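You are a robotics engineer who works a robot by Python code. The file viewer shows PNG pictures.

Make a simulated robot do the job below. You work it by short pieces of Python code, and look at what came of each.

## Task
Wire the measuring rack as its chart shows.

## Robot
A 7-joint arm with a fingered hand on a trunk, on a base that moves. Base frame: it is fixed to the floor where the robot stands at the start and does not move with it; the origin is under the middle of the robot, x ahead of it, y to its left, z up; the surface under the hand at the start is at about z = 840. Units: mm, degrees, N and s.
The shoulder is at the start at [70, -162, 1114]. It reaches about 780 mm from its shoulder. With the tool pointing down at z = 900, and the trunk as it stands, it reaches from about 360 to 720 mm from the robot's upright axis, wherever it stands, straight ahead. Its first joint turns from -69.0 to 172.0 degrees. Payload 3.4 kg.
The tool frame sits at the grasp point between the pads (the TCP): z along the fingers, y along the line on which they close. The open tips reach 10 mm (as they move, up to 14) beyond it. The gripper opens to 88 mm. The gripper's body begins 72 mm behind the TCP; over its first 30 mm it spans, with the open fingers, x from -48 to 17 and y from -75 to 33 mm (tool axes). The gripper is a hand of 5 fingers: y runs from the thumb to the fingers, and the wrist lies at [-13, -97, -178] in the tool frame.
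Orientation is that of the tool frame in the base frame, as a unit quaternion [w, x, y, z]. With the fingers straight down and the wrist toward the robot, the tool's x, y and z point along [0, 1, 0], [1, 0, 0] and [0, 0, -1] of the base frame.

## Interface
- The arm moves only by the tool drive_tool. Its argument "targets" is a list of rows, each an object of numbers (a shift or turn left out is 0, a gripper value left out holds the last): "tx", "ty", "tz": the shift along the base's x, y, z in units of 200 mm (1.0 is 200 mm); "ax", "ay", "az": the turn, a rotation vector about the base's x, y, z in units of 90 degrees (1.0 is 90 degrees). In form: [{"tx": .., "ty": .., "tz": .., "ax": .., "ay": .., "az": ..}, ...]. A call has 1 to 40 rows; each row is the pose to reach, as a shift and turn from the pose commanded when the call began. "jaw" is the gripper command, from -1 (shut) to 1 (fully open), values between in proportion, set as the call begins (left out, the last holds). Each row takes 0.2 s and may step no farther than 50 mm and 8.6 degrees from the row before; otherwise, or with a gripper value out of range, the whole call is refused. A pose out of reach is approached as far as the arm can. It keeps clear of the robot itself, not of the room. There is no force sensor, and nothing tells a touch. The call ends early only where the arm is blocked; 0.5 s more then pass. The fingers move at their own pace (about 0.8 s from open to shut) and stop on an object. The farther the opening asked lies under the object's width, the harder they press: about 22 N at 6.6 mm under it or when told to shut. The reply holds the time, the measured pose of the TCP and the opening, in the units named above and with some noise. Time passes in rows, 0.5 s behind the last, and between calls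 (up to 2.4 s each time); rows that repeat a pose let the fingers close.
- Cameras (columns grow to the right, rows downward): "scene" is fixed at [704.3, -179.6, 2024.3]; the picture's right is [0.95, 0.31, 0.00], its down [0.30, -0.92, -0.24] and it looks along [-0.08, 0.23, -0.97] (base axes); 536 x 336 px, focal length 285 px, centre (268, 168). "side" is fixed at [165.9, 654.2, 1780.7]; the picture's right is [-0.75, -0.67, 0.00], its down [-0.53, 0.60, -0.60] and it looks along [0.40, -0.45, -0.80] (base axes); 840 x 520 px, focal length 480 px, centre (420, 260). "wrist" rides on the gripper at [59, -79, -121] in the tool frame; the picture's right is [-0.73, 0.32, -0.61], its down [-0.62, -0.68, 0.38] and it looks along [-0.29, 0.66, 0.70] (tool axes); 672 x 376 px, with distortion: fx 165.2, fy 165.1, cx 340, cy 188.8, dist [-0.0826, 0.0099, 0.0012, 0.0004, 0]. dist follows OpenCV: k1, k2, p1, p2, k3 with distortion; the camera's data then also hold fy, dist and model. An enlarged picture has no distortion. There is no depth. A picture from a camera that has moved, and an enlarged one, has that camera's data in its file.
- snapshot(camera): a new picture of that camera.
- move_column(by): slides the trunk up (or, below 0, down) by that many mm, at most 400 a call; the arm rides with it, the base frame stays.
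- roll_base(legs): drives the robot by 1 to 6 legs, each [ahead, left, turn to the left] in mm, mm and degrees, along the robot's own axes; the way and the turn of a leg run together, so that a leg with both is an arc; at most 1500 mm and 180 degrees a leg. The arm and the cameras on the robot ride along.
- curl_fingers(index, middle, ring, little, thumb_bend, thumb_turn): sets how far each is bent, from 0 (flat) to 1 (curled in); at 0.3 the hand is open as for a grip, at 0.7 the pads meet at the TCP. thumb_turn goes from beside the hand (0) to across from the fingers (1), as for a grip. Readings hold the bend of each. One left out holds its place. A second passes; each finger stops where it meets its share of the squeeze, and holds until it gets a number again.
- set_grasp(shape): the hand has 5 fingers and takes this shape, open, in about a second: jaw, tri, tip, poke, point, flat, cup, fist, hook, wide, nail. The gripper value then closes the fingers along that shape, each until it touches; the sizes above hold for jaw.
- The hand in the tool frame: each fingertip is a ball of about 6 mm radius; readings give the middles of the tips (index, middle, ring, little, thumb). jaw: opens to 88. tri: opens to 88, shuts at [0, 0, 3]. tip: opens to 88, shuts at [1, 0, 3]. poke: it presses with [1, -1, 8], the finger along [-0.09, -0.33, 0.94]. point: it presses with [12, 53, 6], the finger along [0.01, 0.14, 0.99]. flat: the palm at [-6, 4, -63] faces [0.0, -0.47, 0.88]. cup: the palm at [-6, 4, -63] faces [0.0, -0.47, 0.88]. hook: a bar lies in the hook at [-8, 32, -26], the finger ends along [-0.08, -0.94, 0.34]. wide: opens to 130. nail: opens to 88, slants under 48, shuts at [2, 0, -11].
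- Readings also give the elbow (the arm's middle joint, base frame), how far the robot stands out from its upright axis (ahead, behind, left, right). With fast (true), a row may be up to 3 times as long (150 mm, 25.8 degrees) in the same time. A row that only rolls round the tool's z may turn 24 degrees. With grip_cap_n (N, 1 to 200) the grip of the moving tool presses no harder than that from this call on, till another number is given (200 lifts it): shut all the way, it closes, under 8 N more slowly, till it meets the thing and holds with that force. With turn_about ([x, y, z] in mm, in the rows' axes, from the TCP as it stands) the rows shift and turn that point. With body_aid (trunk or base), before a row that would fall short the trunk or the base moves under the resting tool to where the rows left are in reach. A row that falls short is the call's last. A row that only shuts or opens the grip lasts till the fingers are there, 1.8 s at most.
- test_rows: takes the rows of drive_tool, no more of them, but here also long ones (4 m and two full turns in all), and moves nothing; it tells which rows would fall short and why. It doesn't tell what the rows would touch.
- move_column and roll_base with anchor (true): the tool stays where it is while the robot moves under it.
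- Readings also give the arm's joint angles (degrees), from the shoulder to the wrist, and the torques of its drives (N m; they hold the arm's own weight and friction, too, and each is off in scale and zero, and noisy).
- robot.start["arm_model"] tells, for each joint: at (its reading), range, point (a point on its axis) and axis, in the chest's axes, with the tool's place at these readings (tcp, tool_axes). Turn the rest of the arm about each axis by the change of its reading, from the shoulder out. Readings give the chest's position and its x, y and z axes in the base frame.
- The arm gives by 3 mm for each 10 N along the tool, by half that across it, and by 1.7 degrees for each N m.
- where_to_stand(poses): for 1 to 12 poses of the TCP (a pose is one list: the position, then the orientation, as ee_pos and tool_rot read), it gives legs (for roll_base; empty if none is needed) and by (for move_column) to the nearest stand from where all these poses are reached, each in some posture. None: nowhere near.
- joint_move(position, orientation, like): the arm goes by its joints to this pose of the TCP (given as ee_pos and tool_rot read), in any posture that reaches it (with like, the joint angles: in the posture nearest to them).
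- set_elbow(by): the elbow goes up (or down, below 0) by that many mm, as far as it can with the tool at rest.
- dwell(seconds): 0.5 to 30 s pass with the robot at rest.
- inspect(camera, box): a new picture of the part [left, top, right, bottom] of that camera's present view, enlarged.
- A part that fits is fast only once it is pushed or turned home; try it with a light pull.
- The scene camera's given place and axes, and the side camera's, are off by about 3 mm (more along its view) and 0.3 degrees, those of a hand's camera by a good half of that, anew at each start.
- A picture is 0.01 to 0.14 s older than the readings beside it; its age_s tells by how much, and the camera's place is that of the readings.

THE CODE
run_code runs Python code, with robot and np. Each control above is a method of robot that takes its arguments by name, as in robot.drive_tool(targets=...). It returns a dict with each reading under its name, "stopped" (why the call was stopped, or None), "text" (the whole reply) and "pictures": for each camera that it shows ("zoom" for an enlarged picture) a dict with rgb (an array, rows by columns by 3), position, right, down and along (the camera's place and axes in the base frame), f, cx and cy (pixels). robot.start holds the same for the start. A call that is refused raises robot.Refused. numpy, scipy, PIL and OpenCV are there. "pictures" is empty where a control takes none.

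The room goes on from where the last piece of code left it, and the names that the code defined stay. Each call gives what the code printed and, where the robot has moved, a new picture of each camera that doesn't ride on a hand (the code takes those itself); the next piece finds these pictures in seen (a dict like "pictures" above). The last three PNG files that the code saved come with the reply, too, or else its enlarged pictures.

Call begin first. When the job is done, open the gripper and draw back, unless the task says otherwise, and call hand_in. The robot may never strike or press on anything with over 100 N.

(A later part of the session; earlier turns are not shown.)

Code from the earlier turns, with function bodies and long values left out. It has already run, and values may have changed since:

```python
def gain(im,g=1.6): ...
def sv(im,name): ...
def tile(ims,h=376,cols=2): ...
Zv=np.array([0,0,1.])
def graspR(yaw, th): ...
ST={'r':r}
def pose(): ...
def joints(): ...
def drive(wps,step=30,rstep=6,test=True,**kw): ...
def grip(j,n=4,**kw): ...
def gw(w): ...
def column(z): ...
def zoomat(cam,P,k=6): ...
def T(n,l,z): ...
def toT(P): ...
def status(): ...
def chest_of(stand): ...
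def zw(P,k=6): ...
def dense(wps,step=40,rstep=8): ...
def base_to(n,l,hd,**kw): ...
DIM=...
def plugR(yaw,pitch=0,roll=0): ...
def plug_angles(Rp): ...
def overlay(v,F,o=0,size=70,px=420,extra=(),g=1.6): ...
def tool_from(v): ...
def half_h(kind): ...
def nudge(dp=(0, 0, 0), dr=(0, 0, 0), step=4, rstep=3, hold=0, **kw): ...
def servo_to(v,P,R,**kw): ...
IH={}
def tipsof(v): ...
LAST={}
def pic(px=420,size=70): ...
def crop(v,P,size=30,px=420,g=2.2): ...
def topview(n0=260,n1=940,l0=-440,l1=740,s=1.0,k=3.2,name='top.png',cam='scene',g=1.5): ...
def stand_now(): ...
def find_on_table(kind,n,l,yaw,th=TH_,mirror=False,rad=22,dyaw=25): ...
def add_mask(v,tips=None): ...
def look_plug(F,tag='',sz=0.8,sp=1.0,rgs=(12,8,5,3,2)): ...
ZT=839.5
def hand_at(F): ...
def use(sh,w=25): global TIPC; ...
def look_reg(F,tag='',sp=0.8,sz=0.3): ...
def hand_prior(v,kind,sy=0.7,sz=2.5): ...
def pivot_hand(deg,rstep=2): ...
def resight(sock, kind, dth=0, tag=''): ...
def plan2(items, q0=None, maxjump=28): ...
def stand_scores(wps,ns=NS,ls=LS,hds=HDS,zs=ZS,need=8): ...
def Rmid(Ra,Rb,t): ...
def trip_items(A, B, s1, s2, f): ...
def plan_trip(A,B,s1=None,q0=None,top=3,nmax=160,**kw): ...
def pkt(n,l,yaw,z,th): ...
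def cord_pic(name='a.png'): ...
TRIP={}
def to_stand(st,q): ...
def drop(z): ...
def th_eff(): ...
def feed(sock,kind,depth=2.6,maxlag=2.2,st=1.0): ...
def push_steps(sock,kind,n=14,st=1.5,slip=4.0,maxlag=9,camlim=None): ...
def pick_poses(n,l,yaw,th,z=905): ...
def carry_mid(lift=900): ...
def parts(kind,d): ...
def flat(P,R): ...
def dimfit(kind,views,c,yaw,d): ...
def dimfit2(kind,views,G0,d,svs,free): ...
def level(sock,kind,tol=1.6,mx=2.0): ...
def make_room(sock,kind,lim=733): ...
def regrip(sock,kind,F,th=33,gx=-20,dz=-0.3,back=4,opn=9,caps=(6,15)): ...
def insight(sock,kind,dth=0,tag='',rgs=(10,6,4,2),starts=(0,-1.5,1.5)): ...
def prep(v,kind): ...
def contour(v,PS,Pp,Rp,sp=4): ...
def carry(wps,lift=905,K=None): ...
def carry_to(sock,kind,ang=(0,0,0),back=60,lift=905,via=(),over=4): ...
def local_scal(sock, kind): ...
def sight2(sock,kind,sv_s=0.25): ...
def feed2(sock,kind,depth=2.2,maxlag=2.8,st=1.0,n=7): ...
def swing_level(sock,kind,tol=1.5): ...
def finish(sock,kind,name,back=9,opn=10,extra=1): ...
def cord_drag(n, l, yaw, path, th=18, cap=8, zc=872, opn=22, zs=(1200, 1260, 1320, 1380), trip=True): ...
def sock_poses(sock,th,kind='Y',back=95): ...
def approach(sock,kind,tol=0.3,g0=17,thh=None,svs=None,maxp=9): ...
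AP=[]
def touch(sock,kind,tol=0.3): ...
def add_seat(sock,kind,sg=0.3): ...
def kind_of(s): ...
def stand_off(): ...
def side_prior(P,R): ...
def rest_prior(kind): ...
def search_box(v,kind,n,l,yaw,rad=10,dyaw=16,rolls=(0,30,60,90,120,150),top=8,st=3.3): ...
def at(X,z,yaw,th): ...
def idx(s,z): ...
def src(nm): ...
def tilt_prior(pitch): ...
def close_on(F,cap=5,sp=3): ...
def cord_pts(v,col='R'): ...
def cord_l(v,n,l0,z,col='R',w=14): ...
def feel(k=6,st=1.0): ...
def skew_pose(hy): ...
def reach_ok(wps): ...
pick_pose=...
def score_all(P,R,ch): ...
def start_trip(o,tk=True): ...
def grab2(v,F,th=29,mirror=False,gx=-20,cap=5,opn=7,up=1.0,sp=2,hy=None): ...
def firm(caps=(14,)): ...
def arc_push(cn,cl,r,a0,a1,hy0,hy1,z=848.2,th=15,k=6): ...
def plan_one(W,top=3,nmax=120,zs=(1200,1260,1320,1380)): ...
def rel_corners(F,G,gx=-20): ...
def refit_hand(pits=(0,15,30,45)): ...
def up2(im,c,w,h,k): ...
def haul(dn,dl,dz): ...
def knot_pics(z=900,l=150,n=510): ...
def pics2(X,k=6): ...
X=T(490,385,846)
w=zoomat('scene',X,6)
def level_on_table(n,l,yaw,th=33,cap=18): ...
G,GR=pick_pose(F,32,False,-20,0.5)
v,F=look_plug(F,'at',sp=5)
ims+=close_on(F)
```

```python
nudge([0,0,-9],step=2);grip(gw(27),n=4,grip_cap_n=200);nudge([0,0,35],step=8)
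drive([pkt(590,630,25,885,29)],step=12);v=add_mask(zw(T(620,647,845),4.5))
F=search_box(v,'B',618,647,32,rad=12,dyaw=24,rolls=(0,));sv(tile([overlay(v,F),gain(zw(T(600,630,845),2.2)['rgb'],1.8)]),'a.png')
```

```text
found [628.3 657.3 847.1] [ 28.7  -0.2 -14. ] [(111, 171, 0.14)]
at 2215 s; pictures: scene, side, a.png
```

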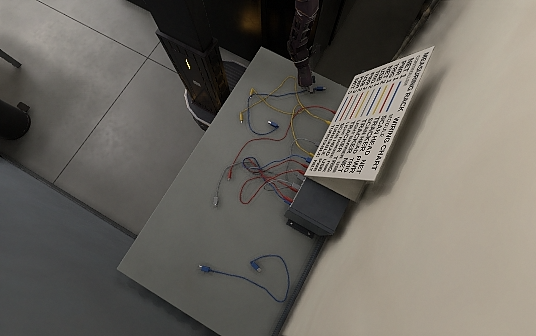

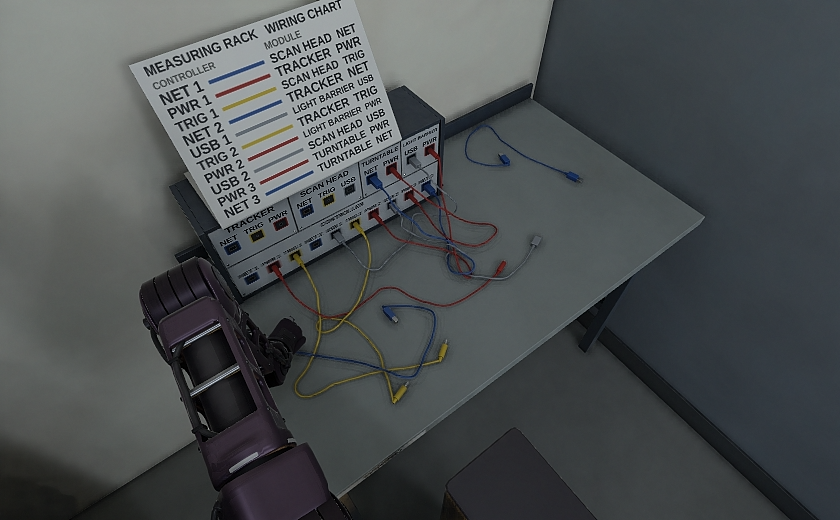

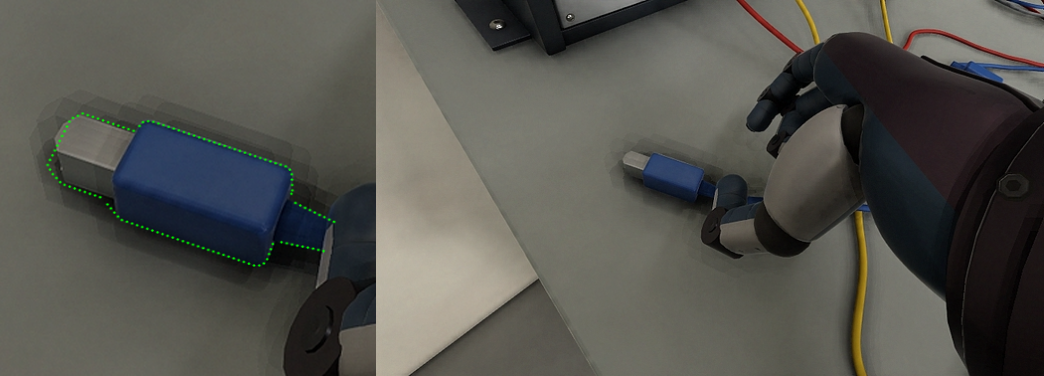

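```python
F=search_box(v,'B',616,649,29,rad=6,dyaw=8,rolls=(75,90,105))
drive([pkt(560,590,25,930,25)],step=20);w=zw(T(590,630,845),2.5)
sv(tile([overlay(v,F),gain(w['rgb'],1.8)]),'a.png');stand_off();topview(300,760,250,720,s=0.6,k=5.5,name='b.png')
```

```text
found [628.1 657.4 847.4] [28.7 -0.3 90.6] [(168, 195, 0.15)]
at 2221 s; pictures: scene, side, a.png, b.png
```

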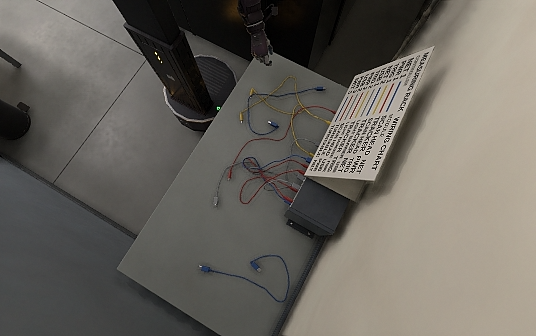

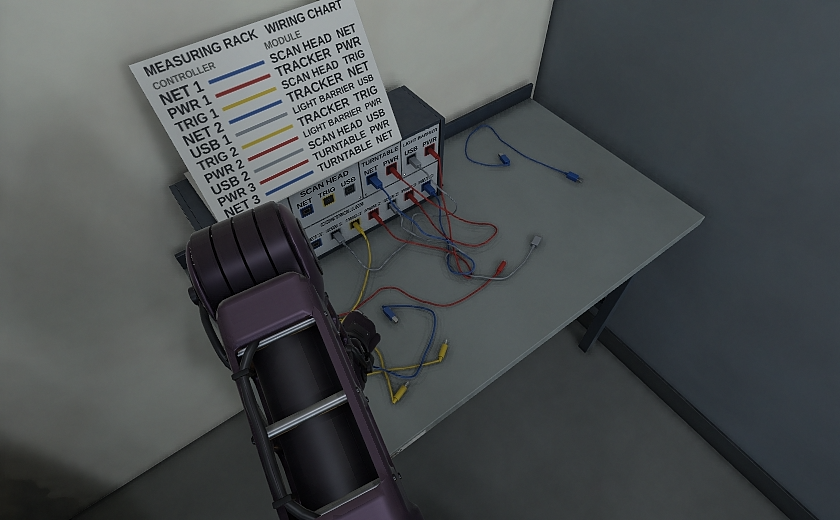

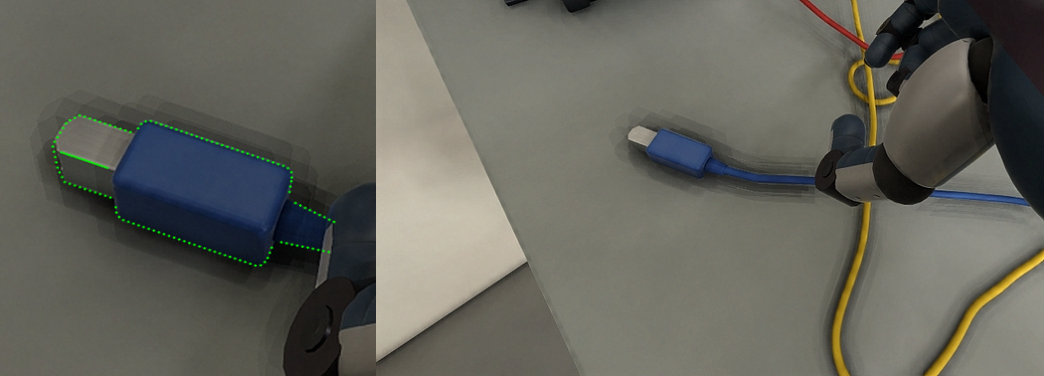

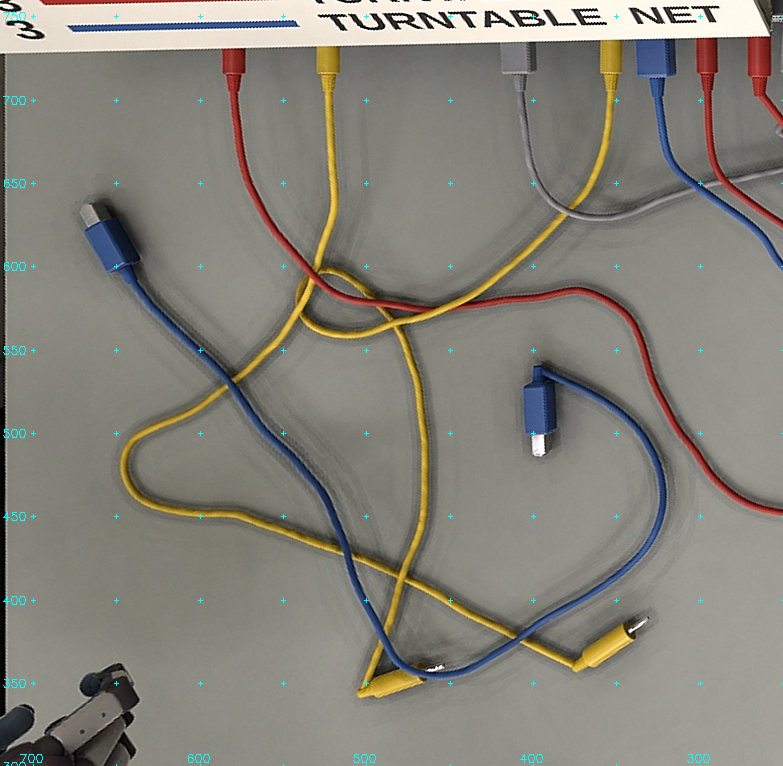

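```python
def tip_over(F,side,hy=None,th=15,press=1.2,gx=-15):
    # side: -1 falls to the right of the plug, +1 to the left
    d=DIM[F['kind']];yaw=plug_angles(F['R'])[0];hy=yaw if hy is None else hy;R=graspR(hy,th);Rp=plugR(yaw);e=Rp[:,1]*side
    ft=np.array(ST['r']['fingertips']);tipv=ft[4] if (R[:,1]@e)>0 else ft[0]
    c=F['P']+Rp[:,0]*gx;c=T(*toT(c)[:2],ZT);hw=d['h']/2;H=d['w'];x0=hw-1.5;z0=H+6-press
    def W(x,z): return (c+e*x+Zv*z-R@tipv,R)
    p,Q=tool_from(LAST['v']);p0,Q0=pose();off=p0-p
    mv=lambda L,**k: drive([(a+off,b) for a,b in L],**k)
    mv([W(x0,z0+25),W(x0,z0+5)],step=12,rstep=4);v=add_mask(zw(F['P']-F['R'][:,0]*10,5));ims=[overlay(v,F,extra=tipsof(v))]
    mv([W(x0,z0)],step=1.5);ims.append(crop(zw(c+Zv*8,5),c+Zv*8,70))
    mv([W(x0+5.2,z0-0.3),W(x0+10.2,z0-1.6)],step=2);ims.append(crop(zw(c+Zv*8,5),c+Zv*8,70))
    mv([W(x0+14.7,z0-3.1),W(x0+22.7,z0-1.6),W(x0+28,z0+3)],step=2.5);ims.append(crop(zw(c+Zv*8,5),c+Zv*8,70))
    nudge([0,0,25],step=8);return ims
o=plan_one([pkt(590,630,29,960,20),pkt(615,650,29,860,15),pkt(625,620,29,860,15),pkt(615,650,29,847,29),pkt(615,650,29,900,29)]+sock_poses('NET1',28),top=3)
use('nail',30);start_trip(o)
drive([pkt(590,625,29,930,15),pkt(590,625,29,890,15)],step=20);v=add_mask(zw(T(615,650,845),4.5));F=search_box(v,'B',615,650,29,rad=8,dyaw=8,rolls=(90,));LAST['v']=v;sv(overlay(v,F),'a.png')
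```

```text
24.0 [ -20  540   90 1260] [1, 114, -76, 109, -125, 48, 12] [17, 85, -84, 48, -99, 55, -6]
23.7 [ -20  540   90 1200] [17, 123, -81, 114, -119, 54, -1] [-12, 97, -59, 61, -95, 54, -4]
23.0 [ -20  480  110 1200] [-1, 123, -100, 105, -109, 24, 10] [6, 88, -124, 41, -30, 39, -32]
trip [ -20  540   90 1260] [ -20  540   90 1260] 24
t 2228.8 tcp [593.  635.9 946.4] grip 29.6 q [2, 114, -77, 110, -126, 48, 13] base [-20. 541.  90.] chest 1260 elbow [ 435.  618. 1361.]
found [627.4 658.  847.8] [28.8 -0.  90.5] [(190, 200, 0.14)]
at 2230 s; pictures: scene, side, a.png
```

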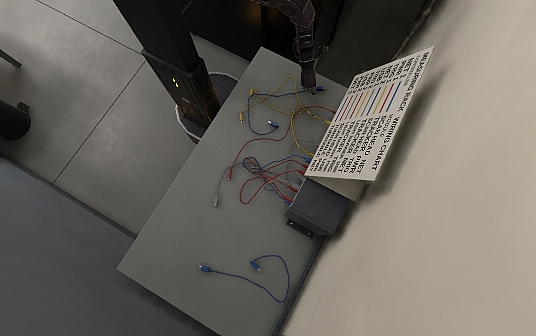

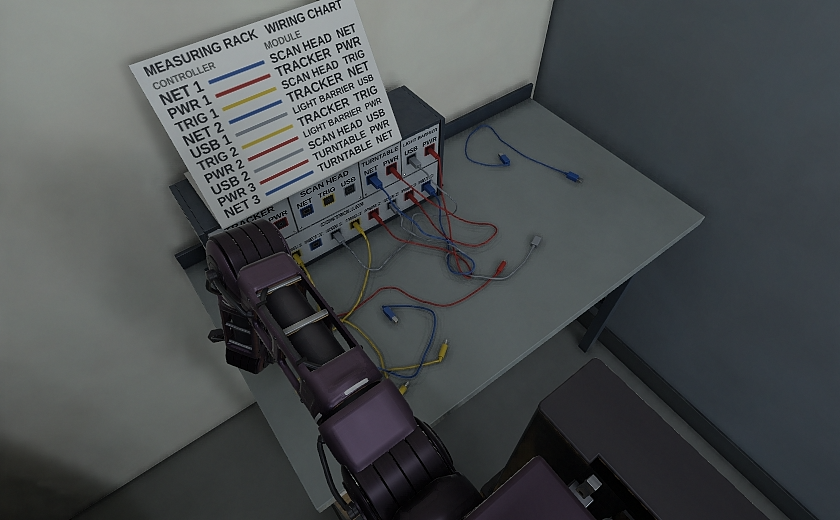

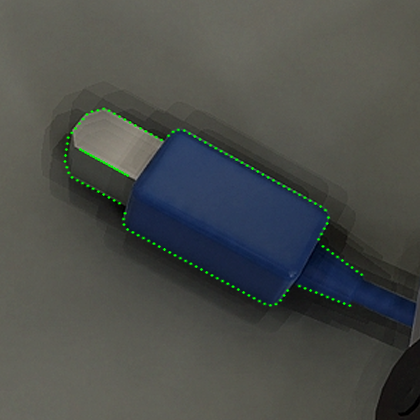

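```python
ims=tip_over(F,-1)
drive([pkt(590,615,29,890,20)],step=15);v=add_mask(zw(T(620,640,845),4.5));F2=search_box(v,'B',620,640,29,rad=14,dyaw=16,rolls=(0,90))
sv(tile(ims+[overlay(v,F2)]),'a.png')
```

```text
found [625.7 656.2 846.8] [37.5 -0.2 90.3] [(196, 203, 0.16)]
at 2240 s; pictures: scene, side, a.png
```

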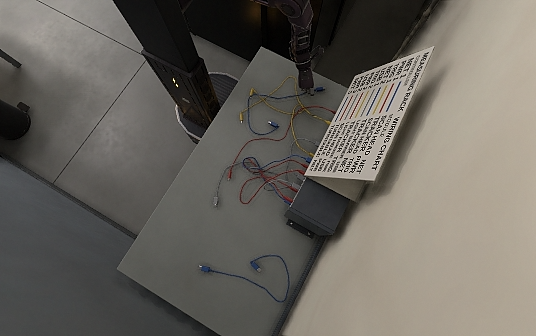

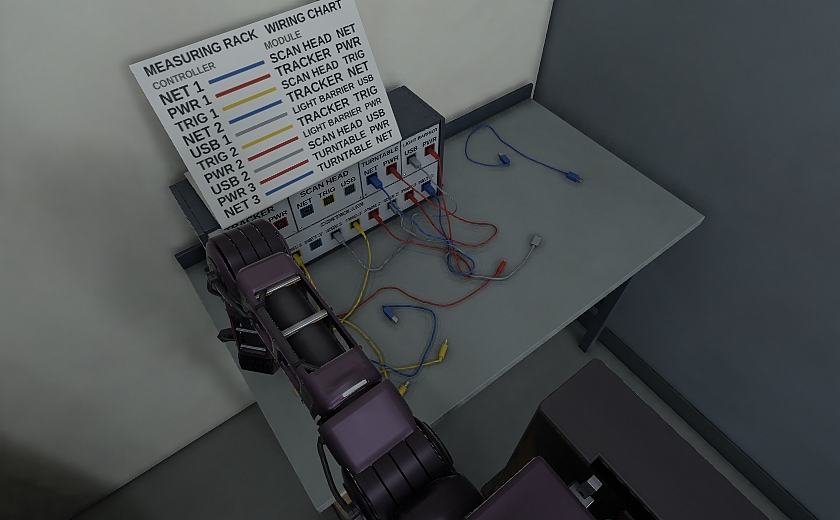

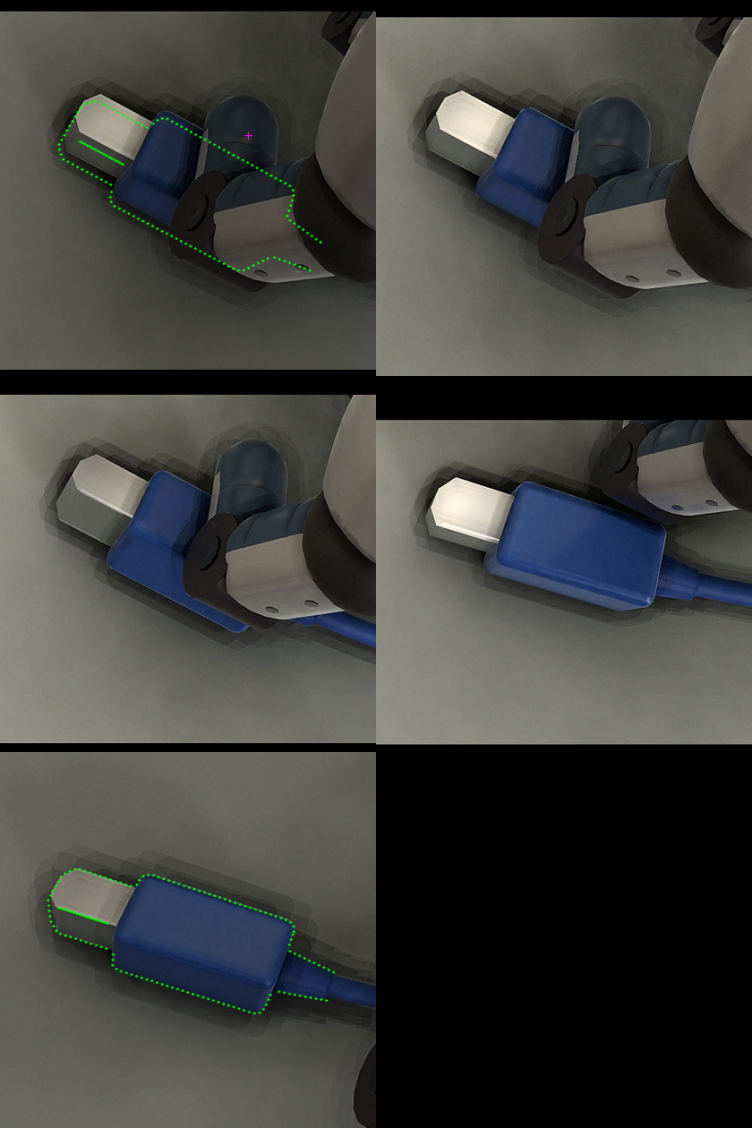

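```python
F=F2;c=toT(F['P']-F['R'][:,0]*15);yaw=plug_angles(F['R'])[0];print(c,yaw)
for hy in (yaw-90,yaw-75):
    W=[pkt(c[0]-20,c[1],hy,950,10),pkt(c[0],c[1],hy,860,8),pkt(c[0]-20,c[1]+26,hy,856,8),pkt(c[0]-20,c[1]+26,hy,900,8)]
    print(hy,reach_ok(W),plan2([(P,R,chest_of(stand_now())) for P,R in dense([pose()]+W)],joints())[0]);o=plan_one(W,top=2)
```

```text
[613.79168189 647.04063989 846.88769693] 37.49711489127917
-52.50288510872083 False -50
17.4 [  40  600   90 1200] [-39, 123, -67, 86, -6, 61, -22] [-42, 116, -55, 79, -13, 62, -13]
10.4 [  40  540   90 1200] [-44, 125, -57, 81, -7, 67, -15] [-46, 115, -41, 74, -19, 69, -4]
-37.50288510872083 False -10
24.2 [  40  600   90 1200] [-24, 123, -68, 93, -31, 55, -14] [-31, 115, -57, 86, -34, 57, -9]
22.1 [ -20  718   90 1200] [-32, 113, -87, 75, -7, 53, -47] [-40, 107, -73, 70, -11, 55, -41]
at 2240 s; pictures: scene, side
```

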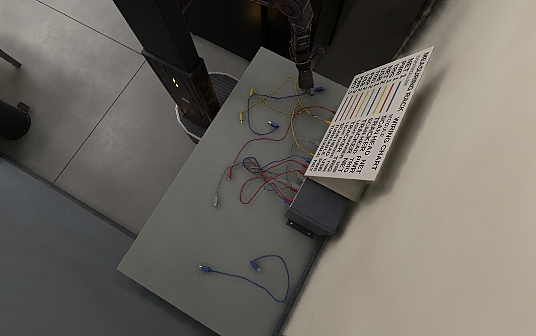

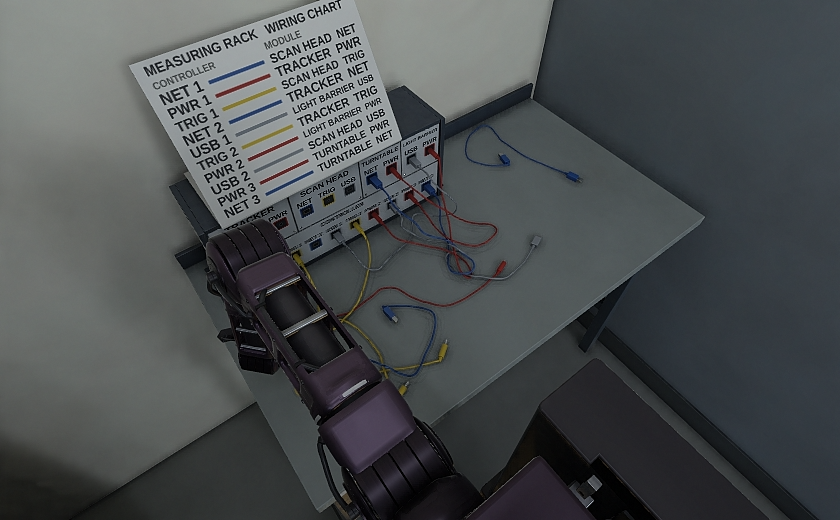

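```python
hy=yaw-85
W=[pkt(c[0]-20,c[1],hy,950,10),pkt(c[0],c[1],hy,860,8),pkt(c[0]-20,c[1]+26,hy,856,8),pkt(c[0]-20,c[1]+26,hy,900,8)]
o=plan_one(W,top=1);start_trip(o);grip(-1,n=5,grip_cap_n=8)
drive([pkt(c[0]-20,c[1]+15,hy,890,8)],step=15);v=add_mask(zw(T(c[0],c[1],846),4.5));F=search_box(v,'B',c[0],c[1],yaw,rad=6,dyaw=8,rolls=(90,))
def tip2(F,side,hy,th=8,press=1.0,gx=-15,inset=1.5):
    d=DIM[F['kind']];yaw=plug_angles(F['R'])[0];R=graspR(hy,th);Rp=plugR(yaw);e=Rp[:,1]*side
    ft=np.array(ST['r']['fingertips']);tipv=(ft[4]+ft[0])/2
    c=F['P']+Rp[:,0]*gx;c=T(*toT(c)[:2],ZT);hw=d['h']/2;H=d['w'];x0=hw-inset;z0=H+6.8-press
    def W(x,z): return (c+e*x+Zv*z-R@tipv,R)
    sh=lambda: crop(zw(c+Zv*8+e*8,5),c+Zv*8+e*8,80)
    drive([W(x0,z0+25),W(x0,z0+4)],step=12,rstep=4);ims=[sh()]
    drive([W(x0,z0)],step=1.5);ims.append(sh())
    drive([W(x0+5.2,z0-0.5),W(x0+10.2,z0-2.2)],step=2);ims.append(sh())
    drive([W(x0+15.5,z0-4.5)],step=2);ims.append(sh())
    drive([W(x0+21,z0-5.0),W(x0+27,z0-3.5)],step=2);ims.append(sh())
    nudge(e*6+Zv*6,step=3);nudge([0,0,25],step=8);ims.append(sh());return ims
ims=tip2(F,+1,hy);sv(tile(ims),'a.png')
```

```text
20.3 [  40  600   90 1200] [-34, 123, -67, 88, -14, 58, -20] [-42, 117, -55, 82, -16, 59, -15]
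trip [  40  600   90 1200] [  40  600   90 1200] 20
t 2251.3 tcp [598.1 644.2 939. ] grip 29.1 q [-33, 124, -68, 89, -15, 58, -19] base [ 44. 598.  90.] chest 1199 elbow [ 472.  760. 1321.]
found [626.2 657.9 849. ] [37.5  1.5 90.6] [(134, 160, 0.26)]
at 2265 s; pictures: scene, side, a.png
```

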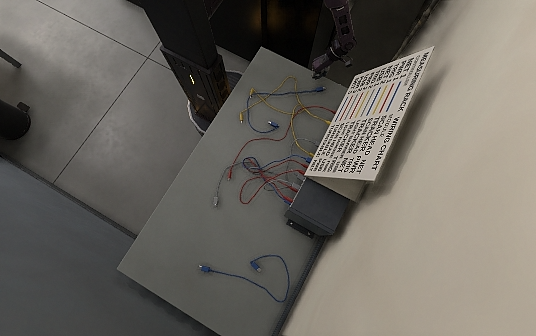

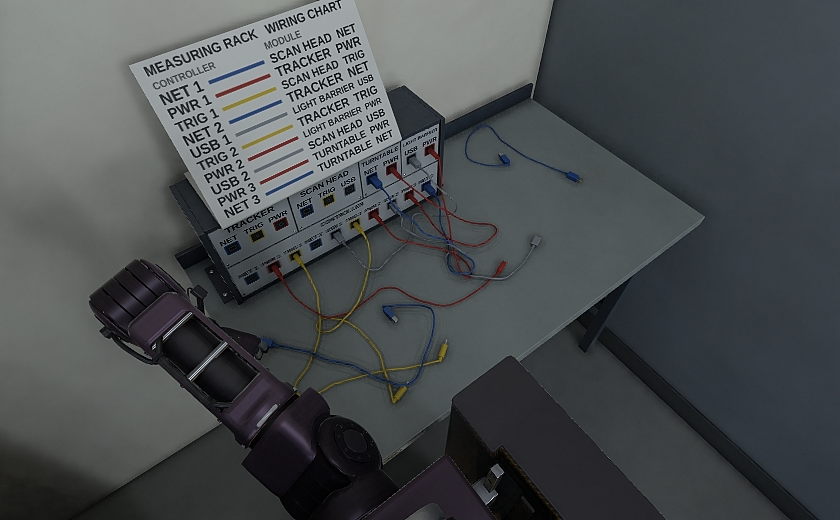

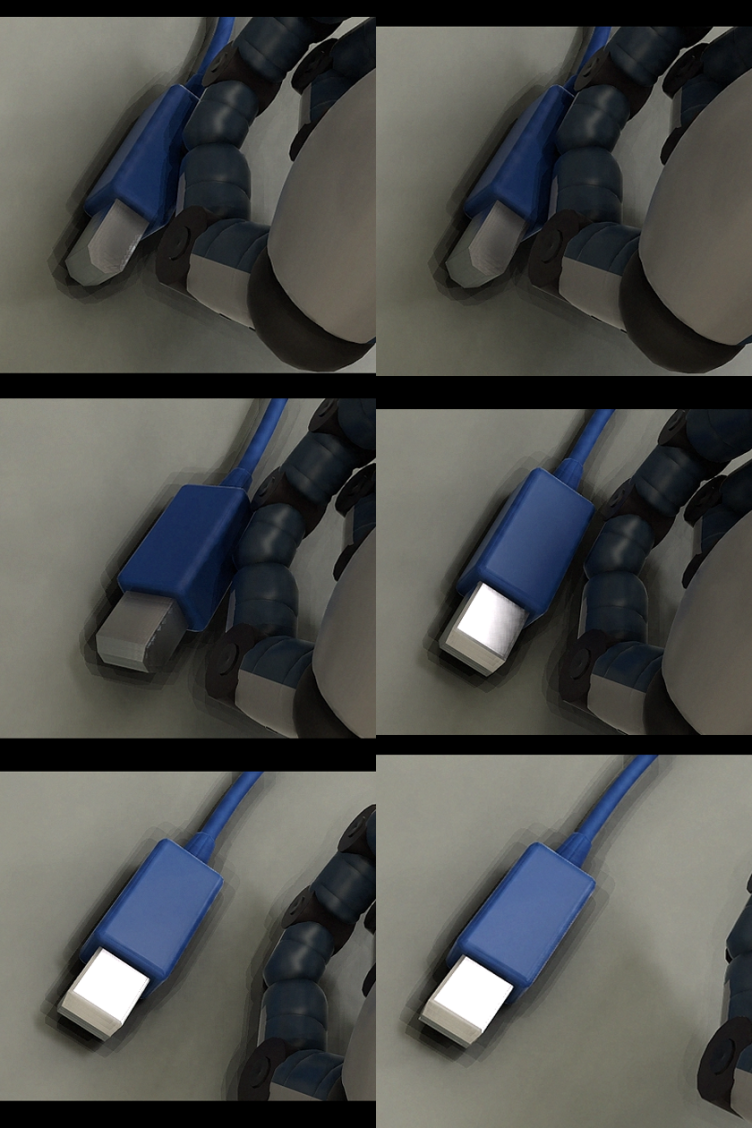

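```python
v=add_mask(zw(T(608,655,845),4.5));F=search_box(v,'B',608,655,37,rad=12,dyaw=8,rolls=(0,));c=toT(F['P']-F['R'][:,0]*15);yaw=plug_angles(F['R'])[0]
o=plan_trip(pick_poses(c[0],c[1],yaw,29,z=890),sock_poses('NET1',28),nmax=80,zs=(1200,1260,1320));use('nail',27);start_trip(o)
v,F=find_on_table('B',c[0],c[1],yaw,th=29,rad=8);sv(overlay(v,F),'a.png')
```

```text
found [626.6 658.  844.8] [41.6  0.4 -0. ] [(154, 166, 0.14)]
28.8 [ -80  480   90 1200] [ -20  540   90 1200] via [608. 597. 887.] [22, 117, -76, 97, -124, 50, -14] [-26, 98, -50, 61, -91, 52, -4]
28.7 [-150  420   90 1200] [ -20  540   90 1200] via [527. 484. 895.] [-18, 110, -45, 67, -100, 40, -32] [-26, 98, -50, 61, -91, 52, -4]
30.2 [-150  480   90 1200] [ -20  540   90 1200] via [527. 544. 895.] [19, 110, -73, 74, -112, 42, -32] [-36, 100, -44, 61, -87, 49, -4]
trip [ -80  480   90 1200] [ -20  540   90 1200] 29
t 2281.0 tcp [622.9 649.3 971.2] grip 25.9 q [20, 117, -75, 97, -124, 49, -13] base [-81. 476.  90.] chest 1201 elbow [ 369.  515. 1313.]
found 0.93 [627.7  658.67 845.39] [41.  -1.2  1. ] [(182, 197, 0.09)]
at 2283 s; pictures: scene, side, a.png
```

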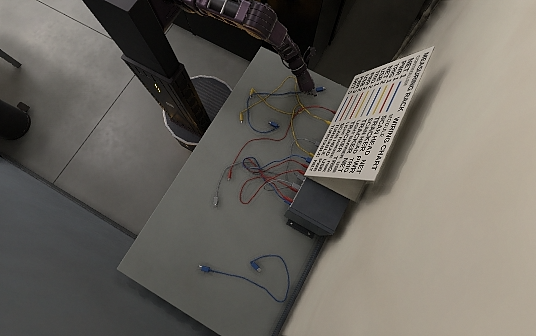

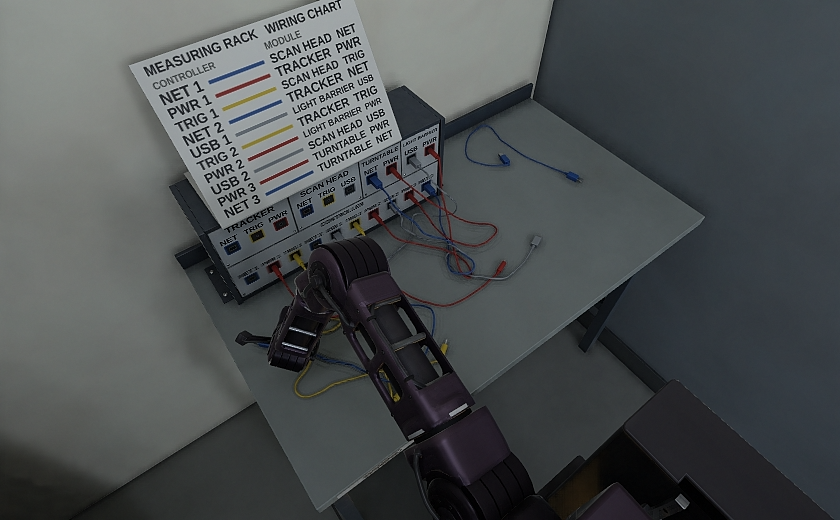

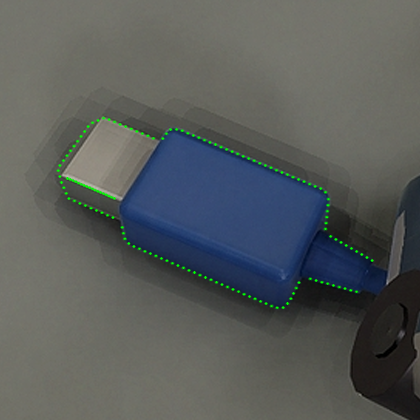

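```python
sock,kind='NET1','B'
ims=grab2(v,F,th=31,gx=-20.5,up=0.4);ims.append(firm((15,)));print(th_eff())
im=carry_to(sock,kind,via=[pkt(625,625,15,900,31)],back=55,lift=885);print(th_eff())
approach(sock,kind,thh=30,tol=0.25,maxp=2)
sv(tile(ims[-1:]+AP+pic(px=400)),'a.png');status()
```

```text
over axis from tips [19.8 -0.4 -3.8] plug [626.9 657.  846.2] [41.  -0.7  0.9] dyaw 0.3 w 23.5 [(114, 191, 0.09)]
at axis from tips [20.6  0.6 -1.2] plug [627.2 658.5 847.2] [41.7  2.3  0.9] dyaw 0.7 w 23.5 [(123, 193, 0.1)]
shut axis from tips [21.3 -0.1 -0.3] plug [628.  658.5 848.1] [41.   4.   2.8] dyaw -0.0 w 12.5 [(124, 193, 0.12)]
held axis from tips [21.2 -0.1 -0.3] plug [626.7 658.4 858. ] [41.5  5.1  3. ] dyaw 0.4 w 12.5 [(113, 189, 0.06)]
cap15 axis from tips [21.2  0.1 -0.7] plug [626.7 658.2 857.6] [40.7  5.5  2.9] dyaw -0.5 w 10.9 [(114, 189, 0.09)]
25.524015854427685
carried axis from tips [21.3  0.1 -0.5] plug [679.5 604.7 901.9] [0.7 0.8 0.7] dyaw 0.0 w 10.8 [(120, 189, 0.19)]
24.67684867388801
tip [-17.44   1.35   1.21] ang [ 0.4  2.5 -0.1] | hand [21.   0.1  3.3] w 10.8 | reg (8, 0.2) fit [(126, 190, 0.16), (50, 134, 0.06)] ds [-0.9  0.   0. ]
tip [-16.56  -0.52   0.66] ang [-0.4  1.8  0.1] | hand [21.   0.1  3.3] w 10.8 | reg (8, 0.17) fit [(121, 190, 0.17), (51, 134, 0.06)] ds [-1.3  0.4  0.2]
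 tip [-3.55  0.31 -0.23] ang [0.1 2.2 0.3] | hand [21.  -0.   3.3] [-0.  10.7  3.8] w 10.8 | reg (4, 0.46) fit [(127, 190, 0.21)]
 tip [-3.19 -0.61 -0.4 ] ang [0.1 2.2 0.3] | hand [21.1 -0.   3.3] [-0.  10.8  3.8] w 10.8 | reg (4, 0.42) fit [(127, 190, 0.16)]
 tip [-2.31 -0.51  0.91] ang [0.  2.2 0.3] | hand [21.1 -0.   3.4] [-0.  10.8  3.9] w 10.8 | reg (4, 0.17) fit [(124, 190, 0.2)]
 tip [-3.89  0.51 -0.2 ] ang [0.2 2.2 0.3] | hand [21.1  0.   3.4] [-0.  10.8  3.9] w 10.8 | reg (4, 0.33) fit [(127, 190, 0.19)]
cam n 712.8 th_eff 24.2
t 2304.5 tcp [711.7 603.8 887.9] grip 10.8 q [24, 97, -85, 64, -99, 65, -11] base [-17. 542.  90.] chest 1201 elbow [ 451.  610. 1213.]
at 2304 s; pictures: scene, side, a.png
```

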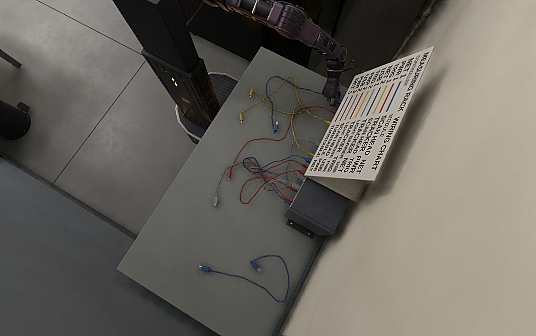

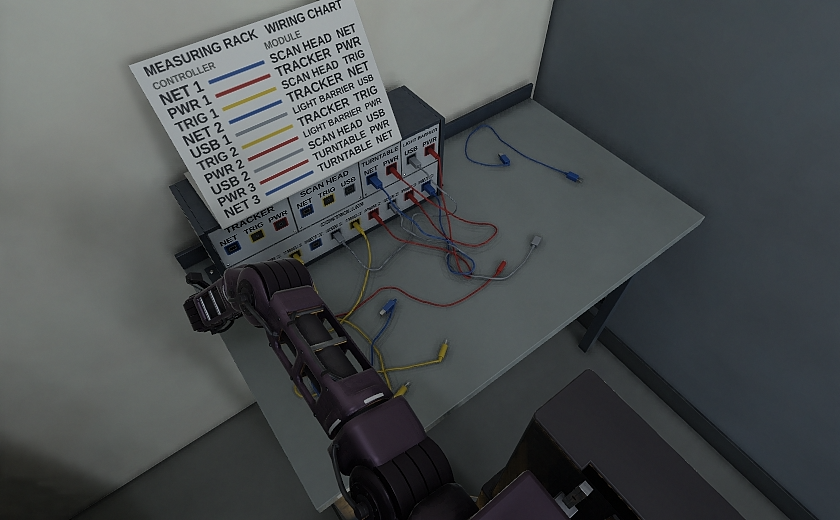

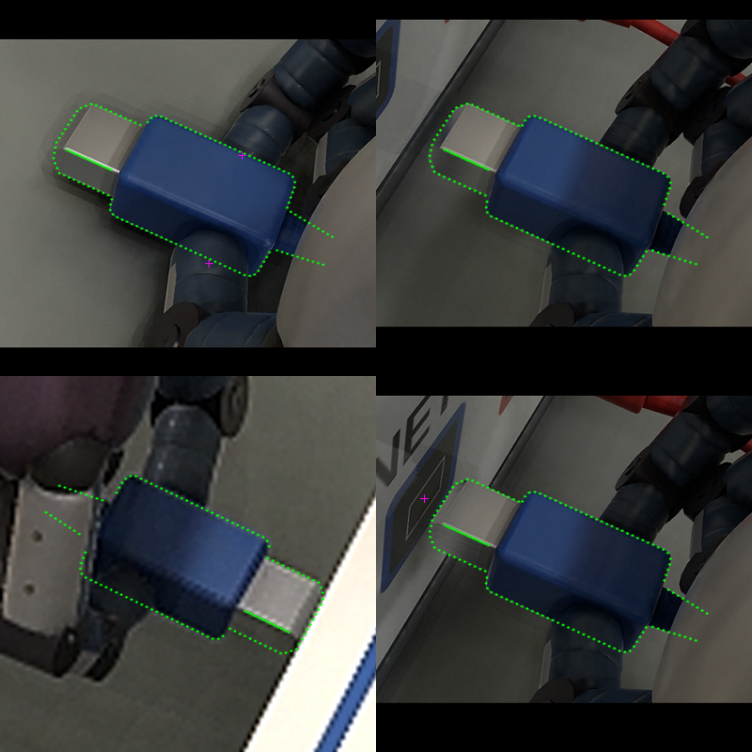

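```python
touch(sock,kind,tol=0.4);ims=feed2(sock,kind,depth=3.5,maxlag=3.0,st=1.2)
sv(tile(ims[:1]+ims[-2:]+pic(px=400)),'a.png')
```

```text
tip [-1.65  0.06 -1.65] ang [-0.1  2.4  0.3] | hand [21.  -0.   3.3] [-0.1 10.8  3.8] w 10.8 | reg (0, None) fit [(124, 190, 0.19)]
 tip [-1.14  1.12  0.8 ] ang [-0.   2.1  0.3] | hand [21.   0.   3.4] [-0.1 10.7  3.8] w 10.8 | reg (4, 0.14) fit [(114, 190, 0.14)]
 tip [-0.81  0.26  0.17] ang [0.1 2.3 0.3] | hand [21.   0.1  3.5] [ 0.1 11.   3.8] w 10.8 | reg (0, None) fit [(109, 190, 0.15)]
cmd 0.4 tip [-0.2  0.4  0.2] ang [-0.   2.2  0.3] | hand [21.   0.   3.4] [-0.  10.8  3.9] w 10.8 | reg 4 fit (108, 190, 0.12) cam 717
cmd 1.6 tip [ 1.5  0.3 -0.1] ang [-0.1  1.6  0.2] | hand [21.1  0.   3.3] [-0.1 10.3  3.7] w 10.8 | reg 4 fit (99, 189, 0.13) cam 719
cmd 2.8 tip [ 2.4  0.4 -0. ] ang [0.4 1.8 0.2] | hand [20.9  0.2  3.4] [ 0.4 10.5  3.6] w 10.9 | reg 4 fit (93, 189, 0.14) cam 720
cmd 4.0 tip [ 3.1  0.2 -0.1] ang [0.5 1.3 0. ] | hand [20.9  0.3  3.1] [ 0.6 10.   3.4] w 10.9 | reg 4 fit (93, 189, 0.12) cam 721
cmd 5.2 tip [ 3.4 -0.1 -0.5] ang [0.1 1.3 0.1] | hand [20.7  0.   2.9] [0.1 9.7 3.7] w 10.9 | reg 0 fit (90, 189, 0.14) cam 721
cmd 6.4 tip [ 4.2  0.2 -0.1] ang [0.1 1.8 0.1] | hand [20.4 -0.   3. ] [ 0.2 10.4  3.7] w 10.9 | reg 4 fit (83, 189, 0.16) cam 722
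at 2310 s; pictures: scene, side, a.png
```

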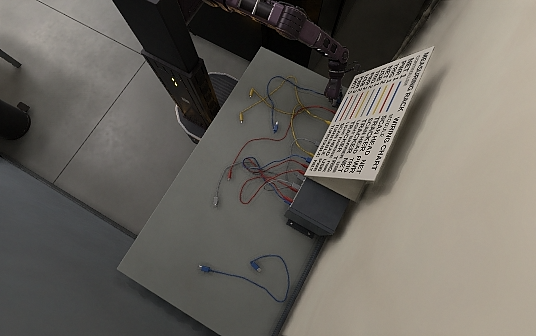

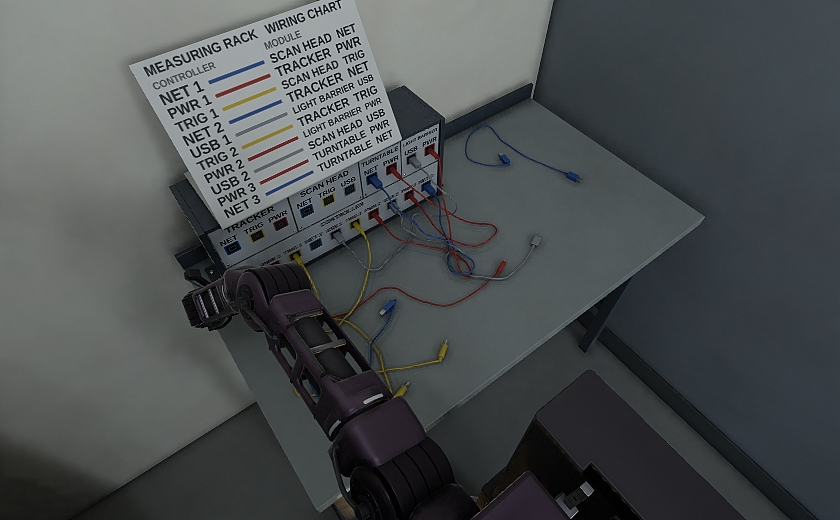

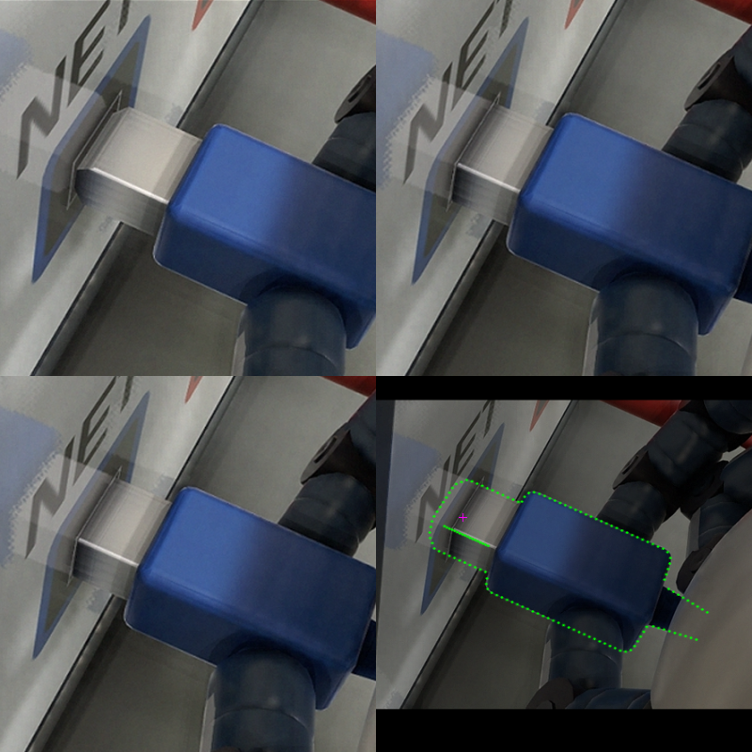

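```python
make_room(sock,kind,lim=729);level(sock,kind);grip(-1,n=6,grip_cap_n=22);insight(sock,kind,tag='cap22')
ims=push_steps(sock,kind,st=2,maxlag=11)
sv(tile(ims[-3:]+pic(px=400)),'a.png')
```

```text
pivot tip [ 5.4 -0.9 -0.5] ang [-0.8  2.2  0.3] | hand [20.8 -0.1  2.6] [-0.5  8.3  3.9] w 10.9 | reg 0 fit (80, 191, 0.14) cam 718
level tip [5.9 0.2 0. ] ang [-0.7  0.9  0.5] | hand [21.  -0.1  2.2] [-0.4  7.1  4. ] w 10.9 | reg 4 fit (80, 193, 0.14) cam 719
cap22 tip [5.9 0.3 0.1] ang [-0.1  1.1  0.5] | hand [21.1  0.   1.8] [0.2 7.4 3.9] w 8.5 | reg 4 fit (81, 193, 0.13) cam 719
+2.0 tip [ 6.3  0.3 -0. ] ang [0.7 1.3 0.6] | hand [20.8  0.1  1.8] [1.  7.8 3.9] w 8.4 | reg 5 fit (80, 191, 0.13) cam 719
+4.0 tip [ 7.1  0.3 -0.2] ang [2.1 0.6 0.4] | hand [20.1  0.5  1.4] [2.3 7.1 3.5] w 8.5 | reg 5 fit (71, 190, 0.12) cam 721
+6.0 tip [ 7.6  0.4 -0.1] ang [3.1 0.7 0.2] | hand [19.3  0.5  1.2] [3.6 7.2 3.2] w 8.4 | reg 5 fit (65, 190, 0.12) cam 722
+8.0 tip [8.4 0.6 0.1] ang [3.  0.7 0.7] | hand [19.   0.4  1.3] [3.4 7.2 3.7] w 8.4 | reg 4 fit (62, 190, 0.16) cam 723
+10.0 tip [12.4  0.4  0.3] ang [0.1 0.8 0.1] | hand [19.2 -0.3  1.8] [0.4 7.  3.6] w 9.1 | reg 3 fit (52, 192, 0.12) cam 727
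+12.0 tip [12.9  0.3  0.1] ang [-0.1 -0.  -0.1] | hand [19.2 -0.3  1.6] [0.3 6.2 3.3] w 9.2 | reg 4 fit (52, 193, 0.13) cam 727
at 2317 s; pictures: scene, side, a.png
```

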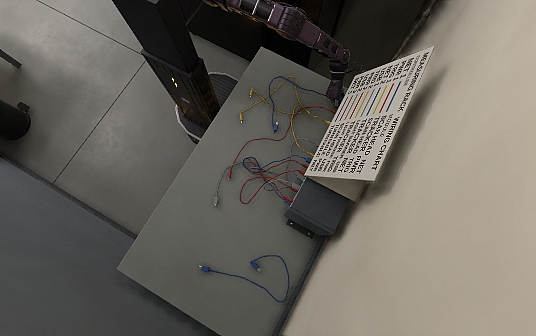

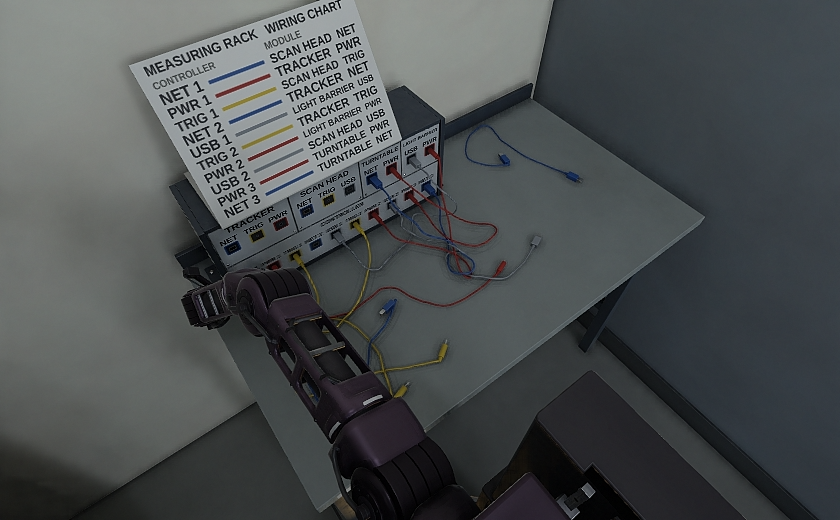

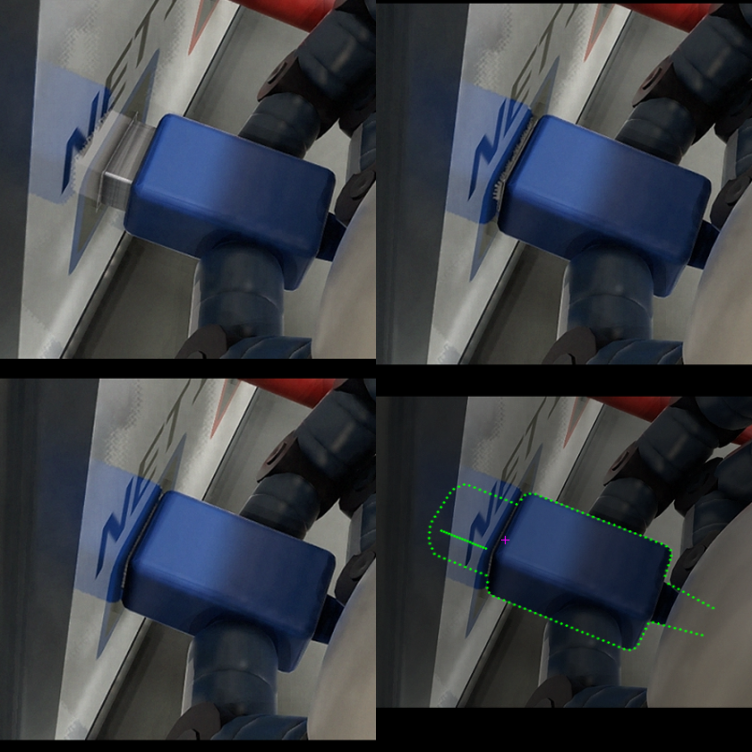

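```python
im=finish(sock,kind,'B1l',back=13,extra=1.5,opn=9);sv(tile(im),'a.png')
column(1400);base_to(-250,620,90);topview(270,930,-400,720,s=1.0,k=3.5,name='b.png')
```

```text
pull tip [12.3 -0.   0.3] ang [-3.4  0.4  0.1] | hand [22.6 -0.8  2.7] [-3.4  6.6  4. ] w 8.5 | reg 4 fit (57, 191, 0.16) cam 723
NET1: gap 0.84 ang [-3.5 -0.5  0.8] reg (24, 0.12) fit [(106, 195, 0.08)]
at 2333 s; pictures: scene, side, a.png, b.png
```

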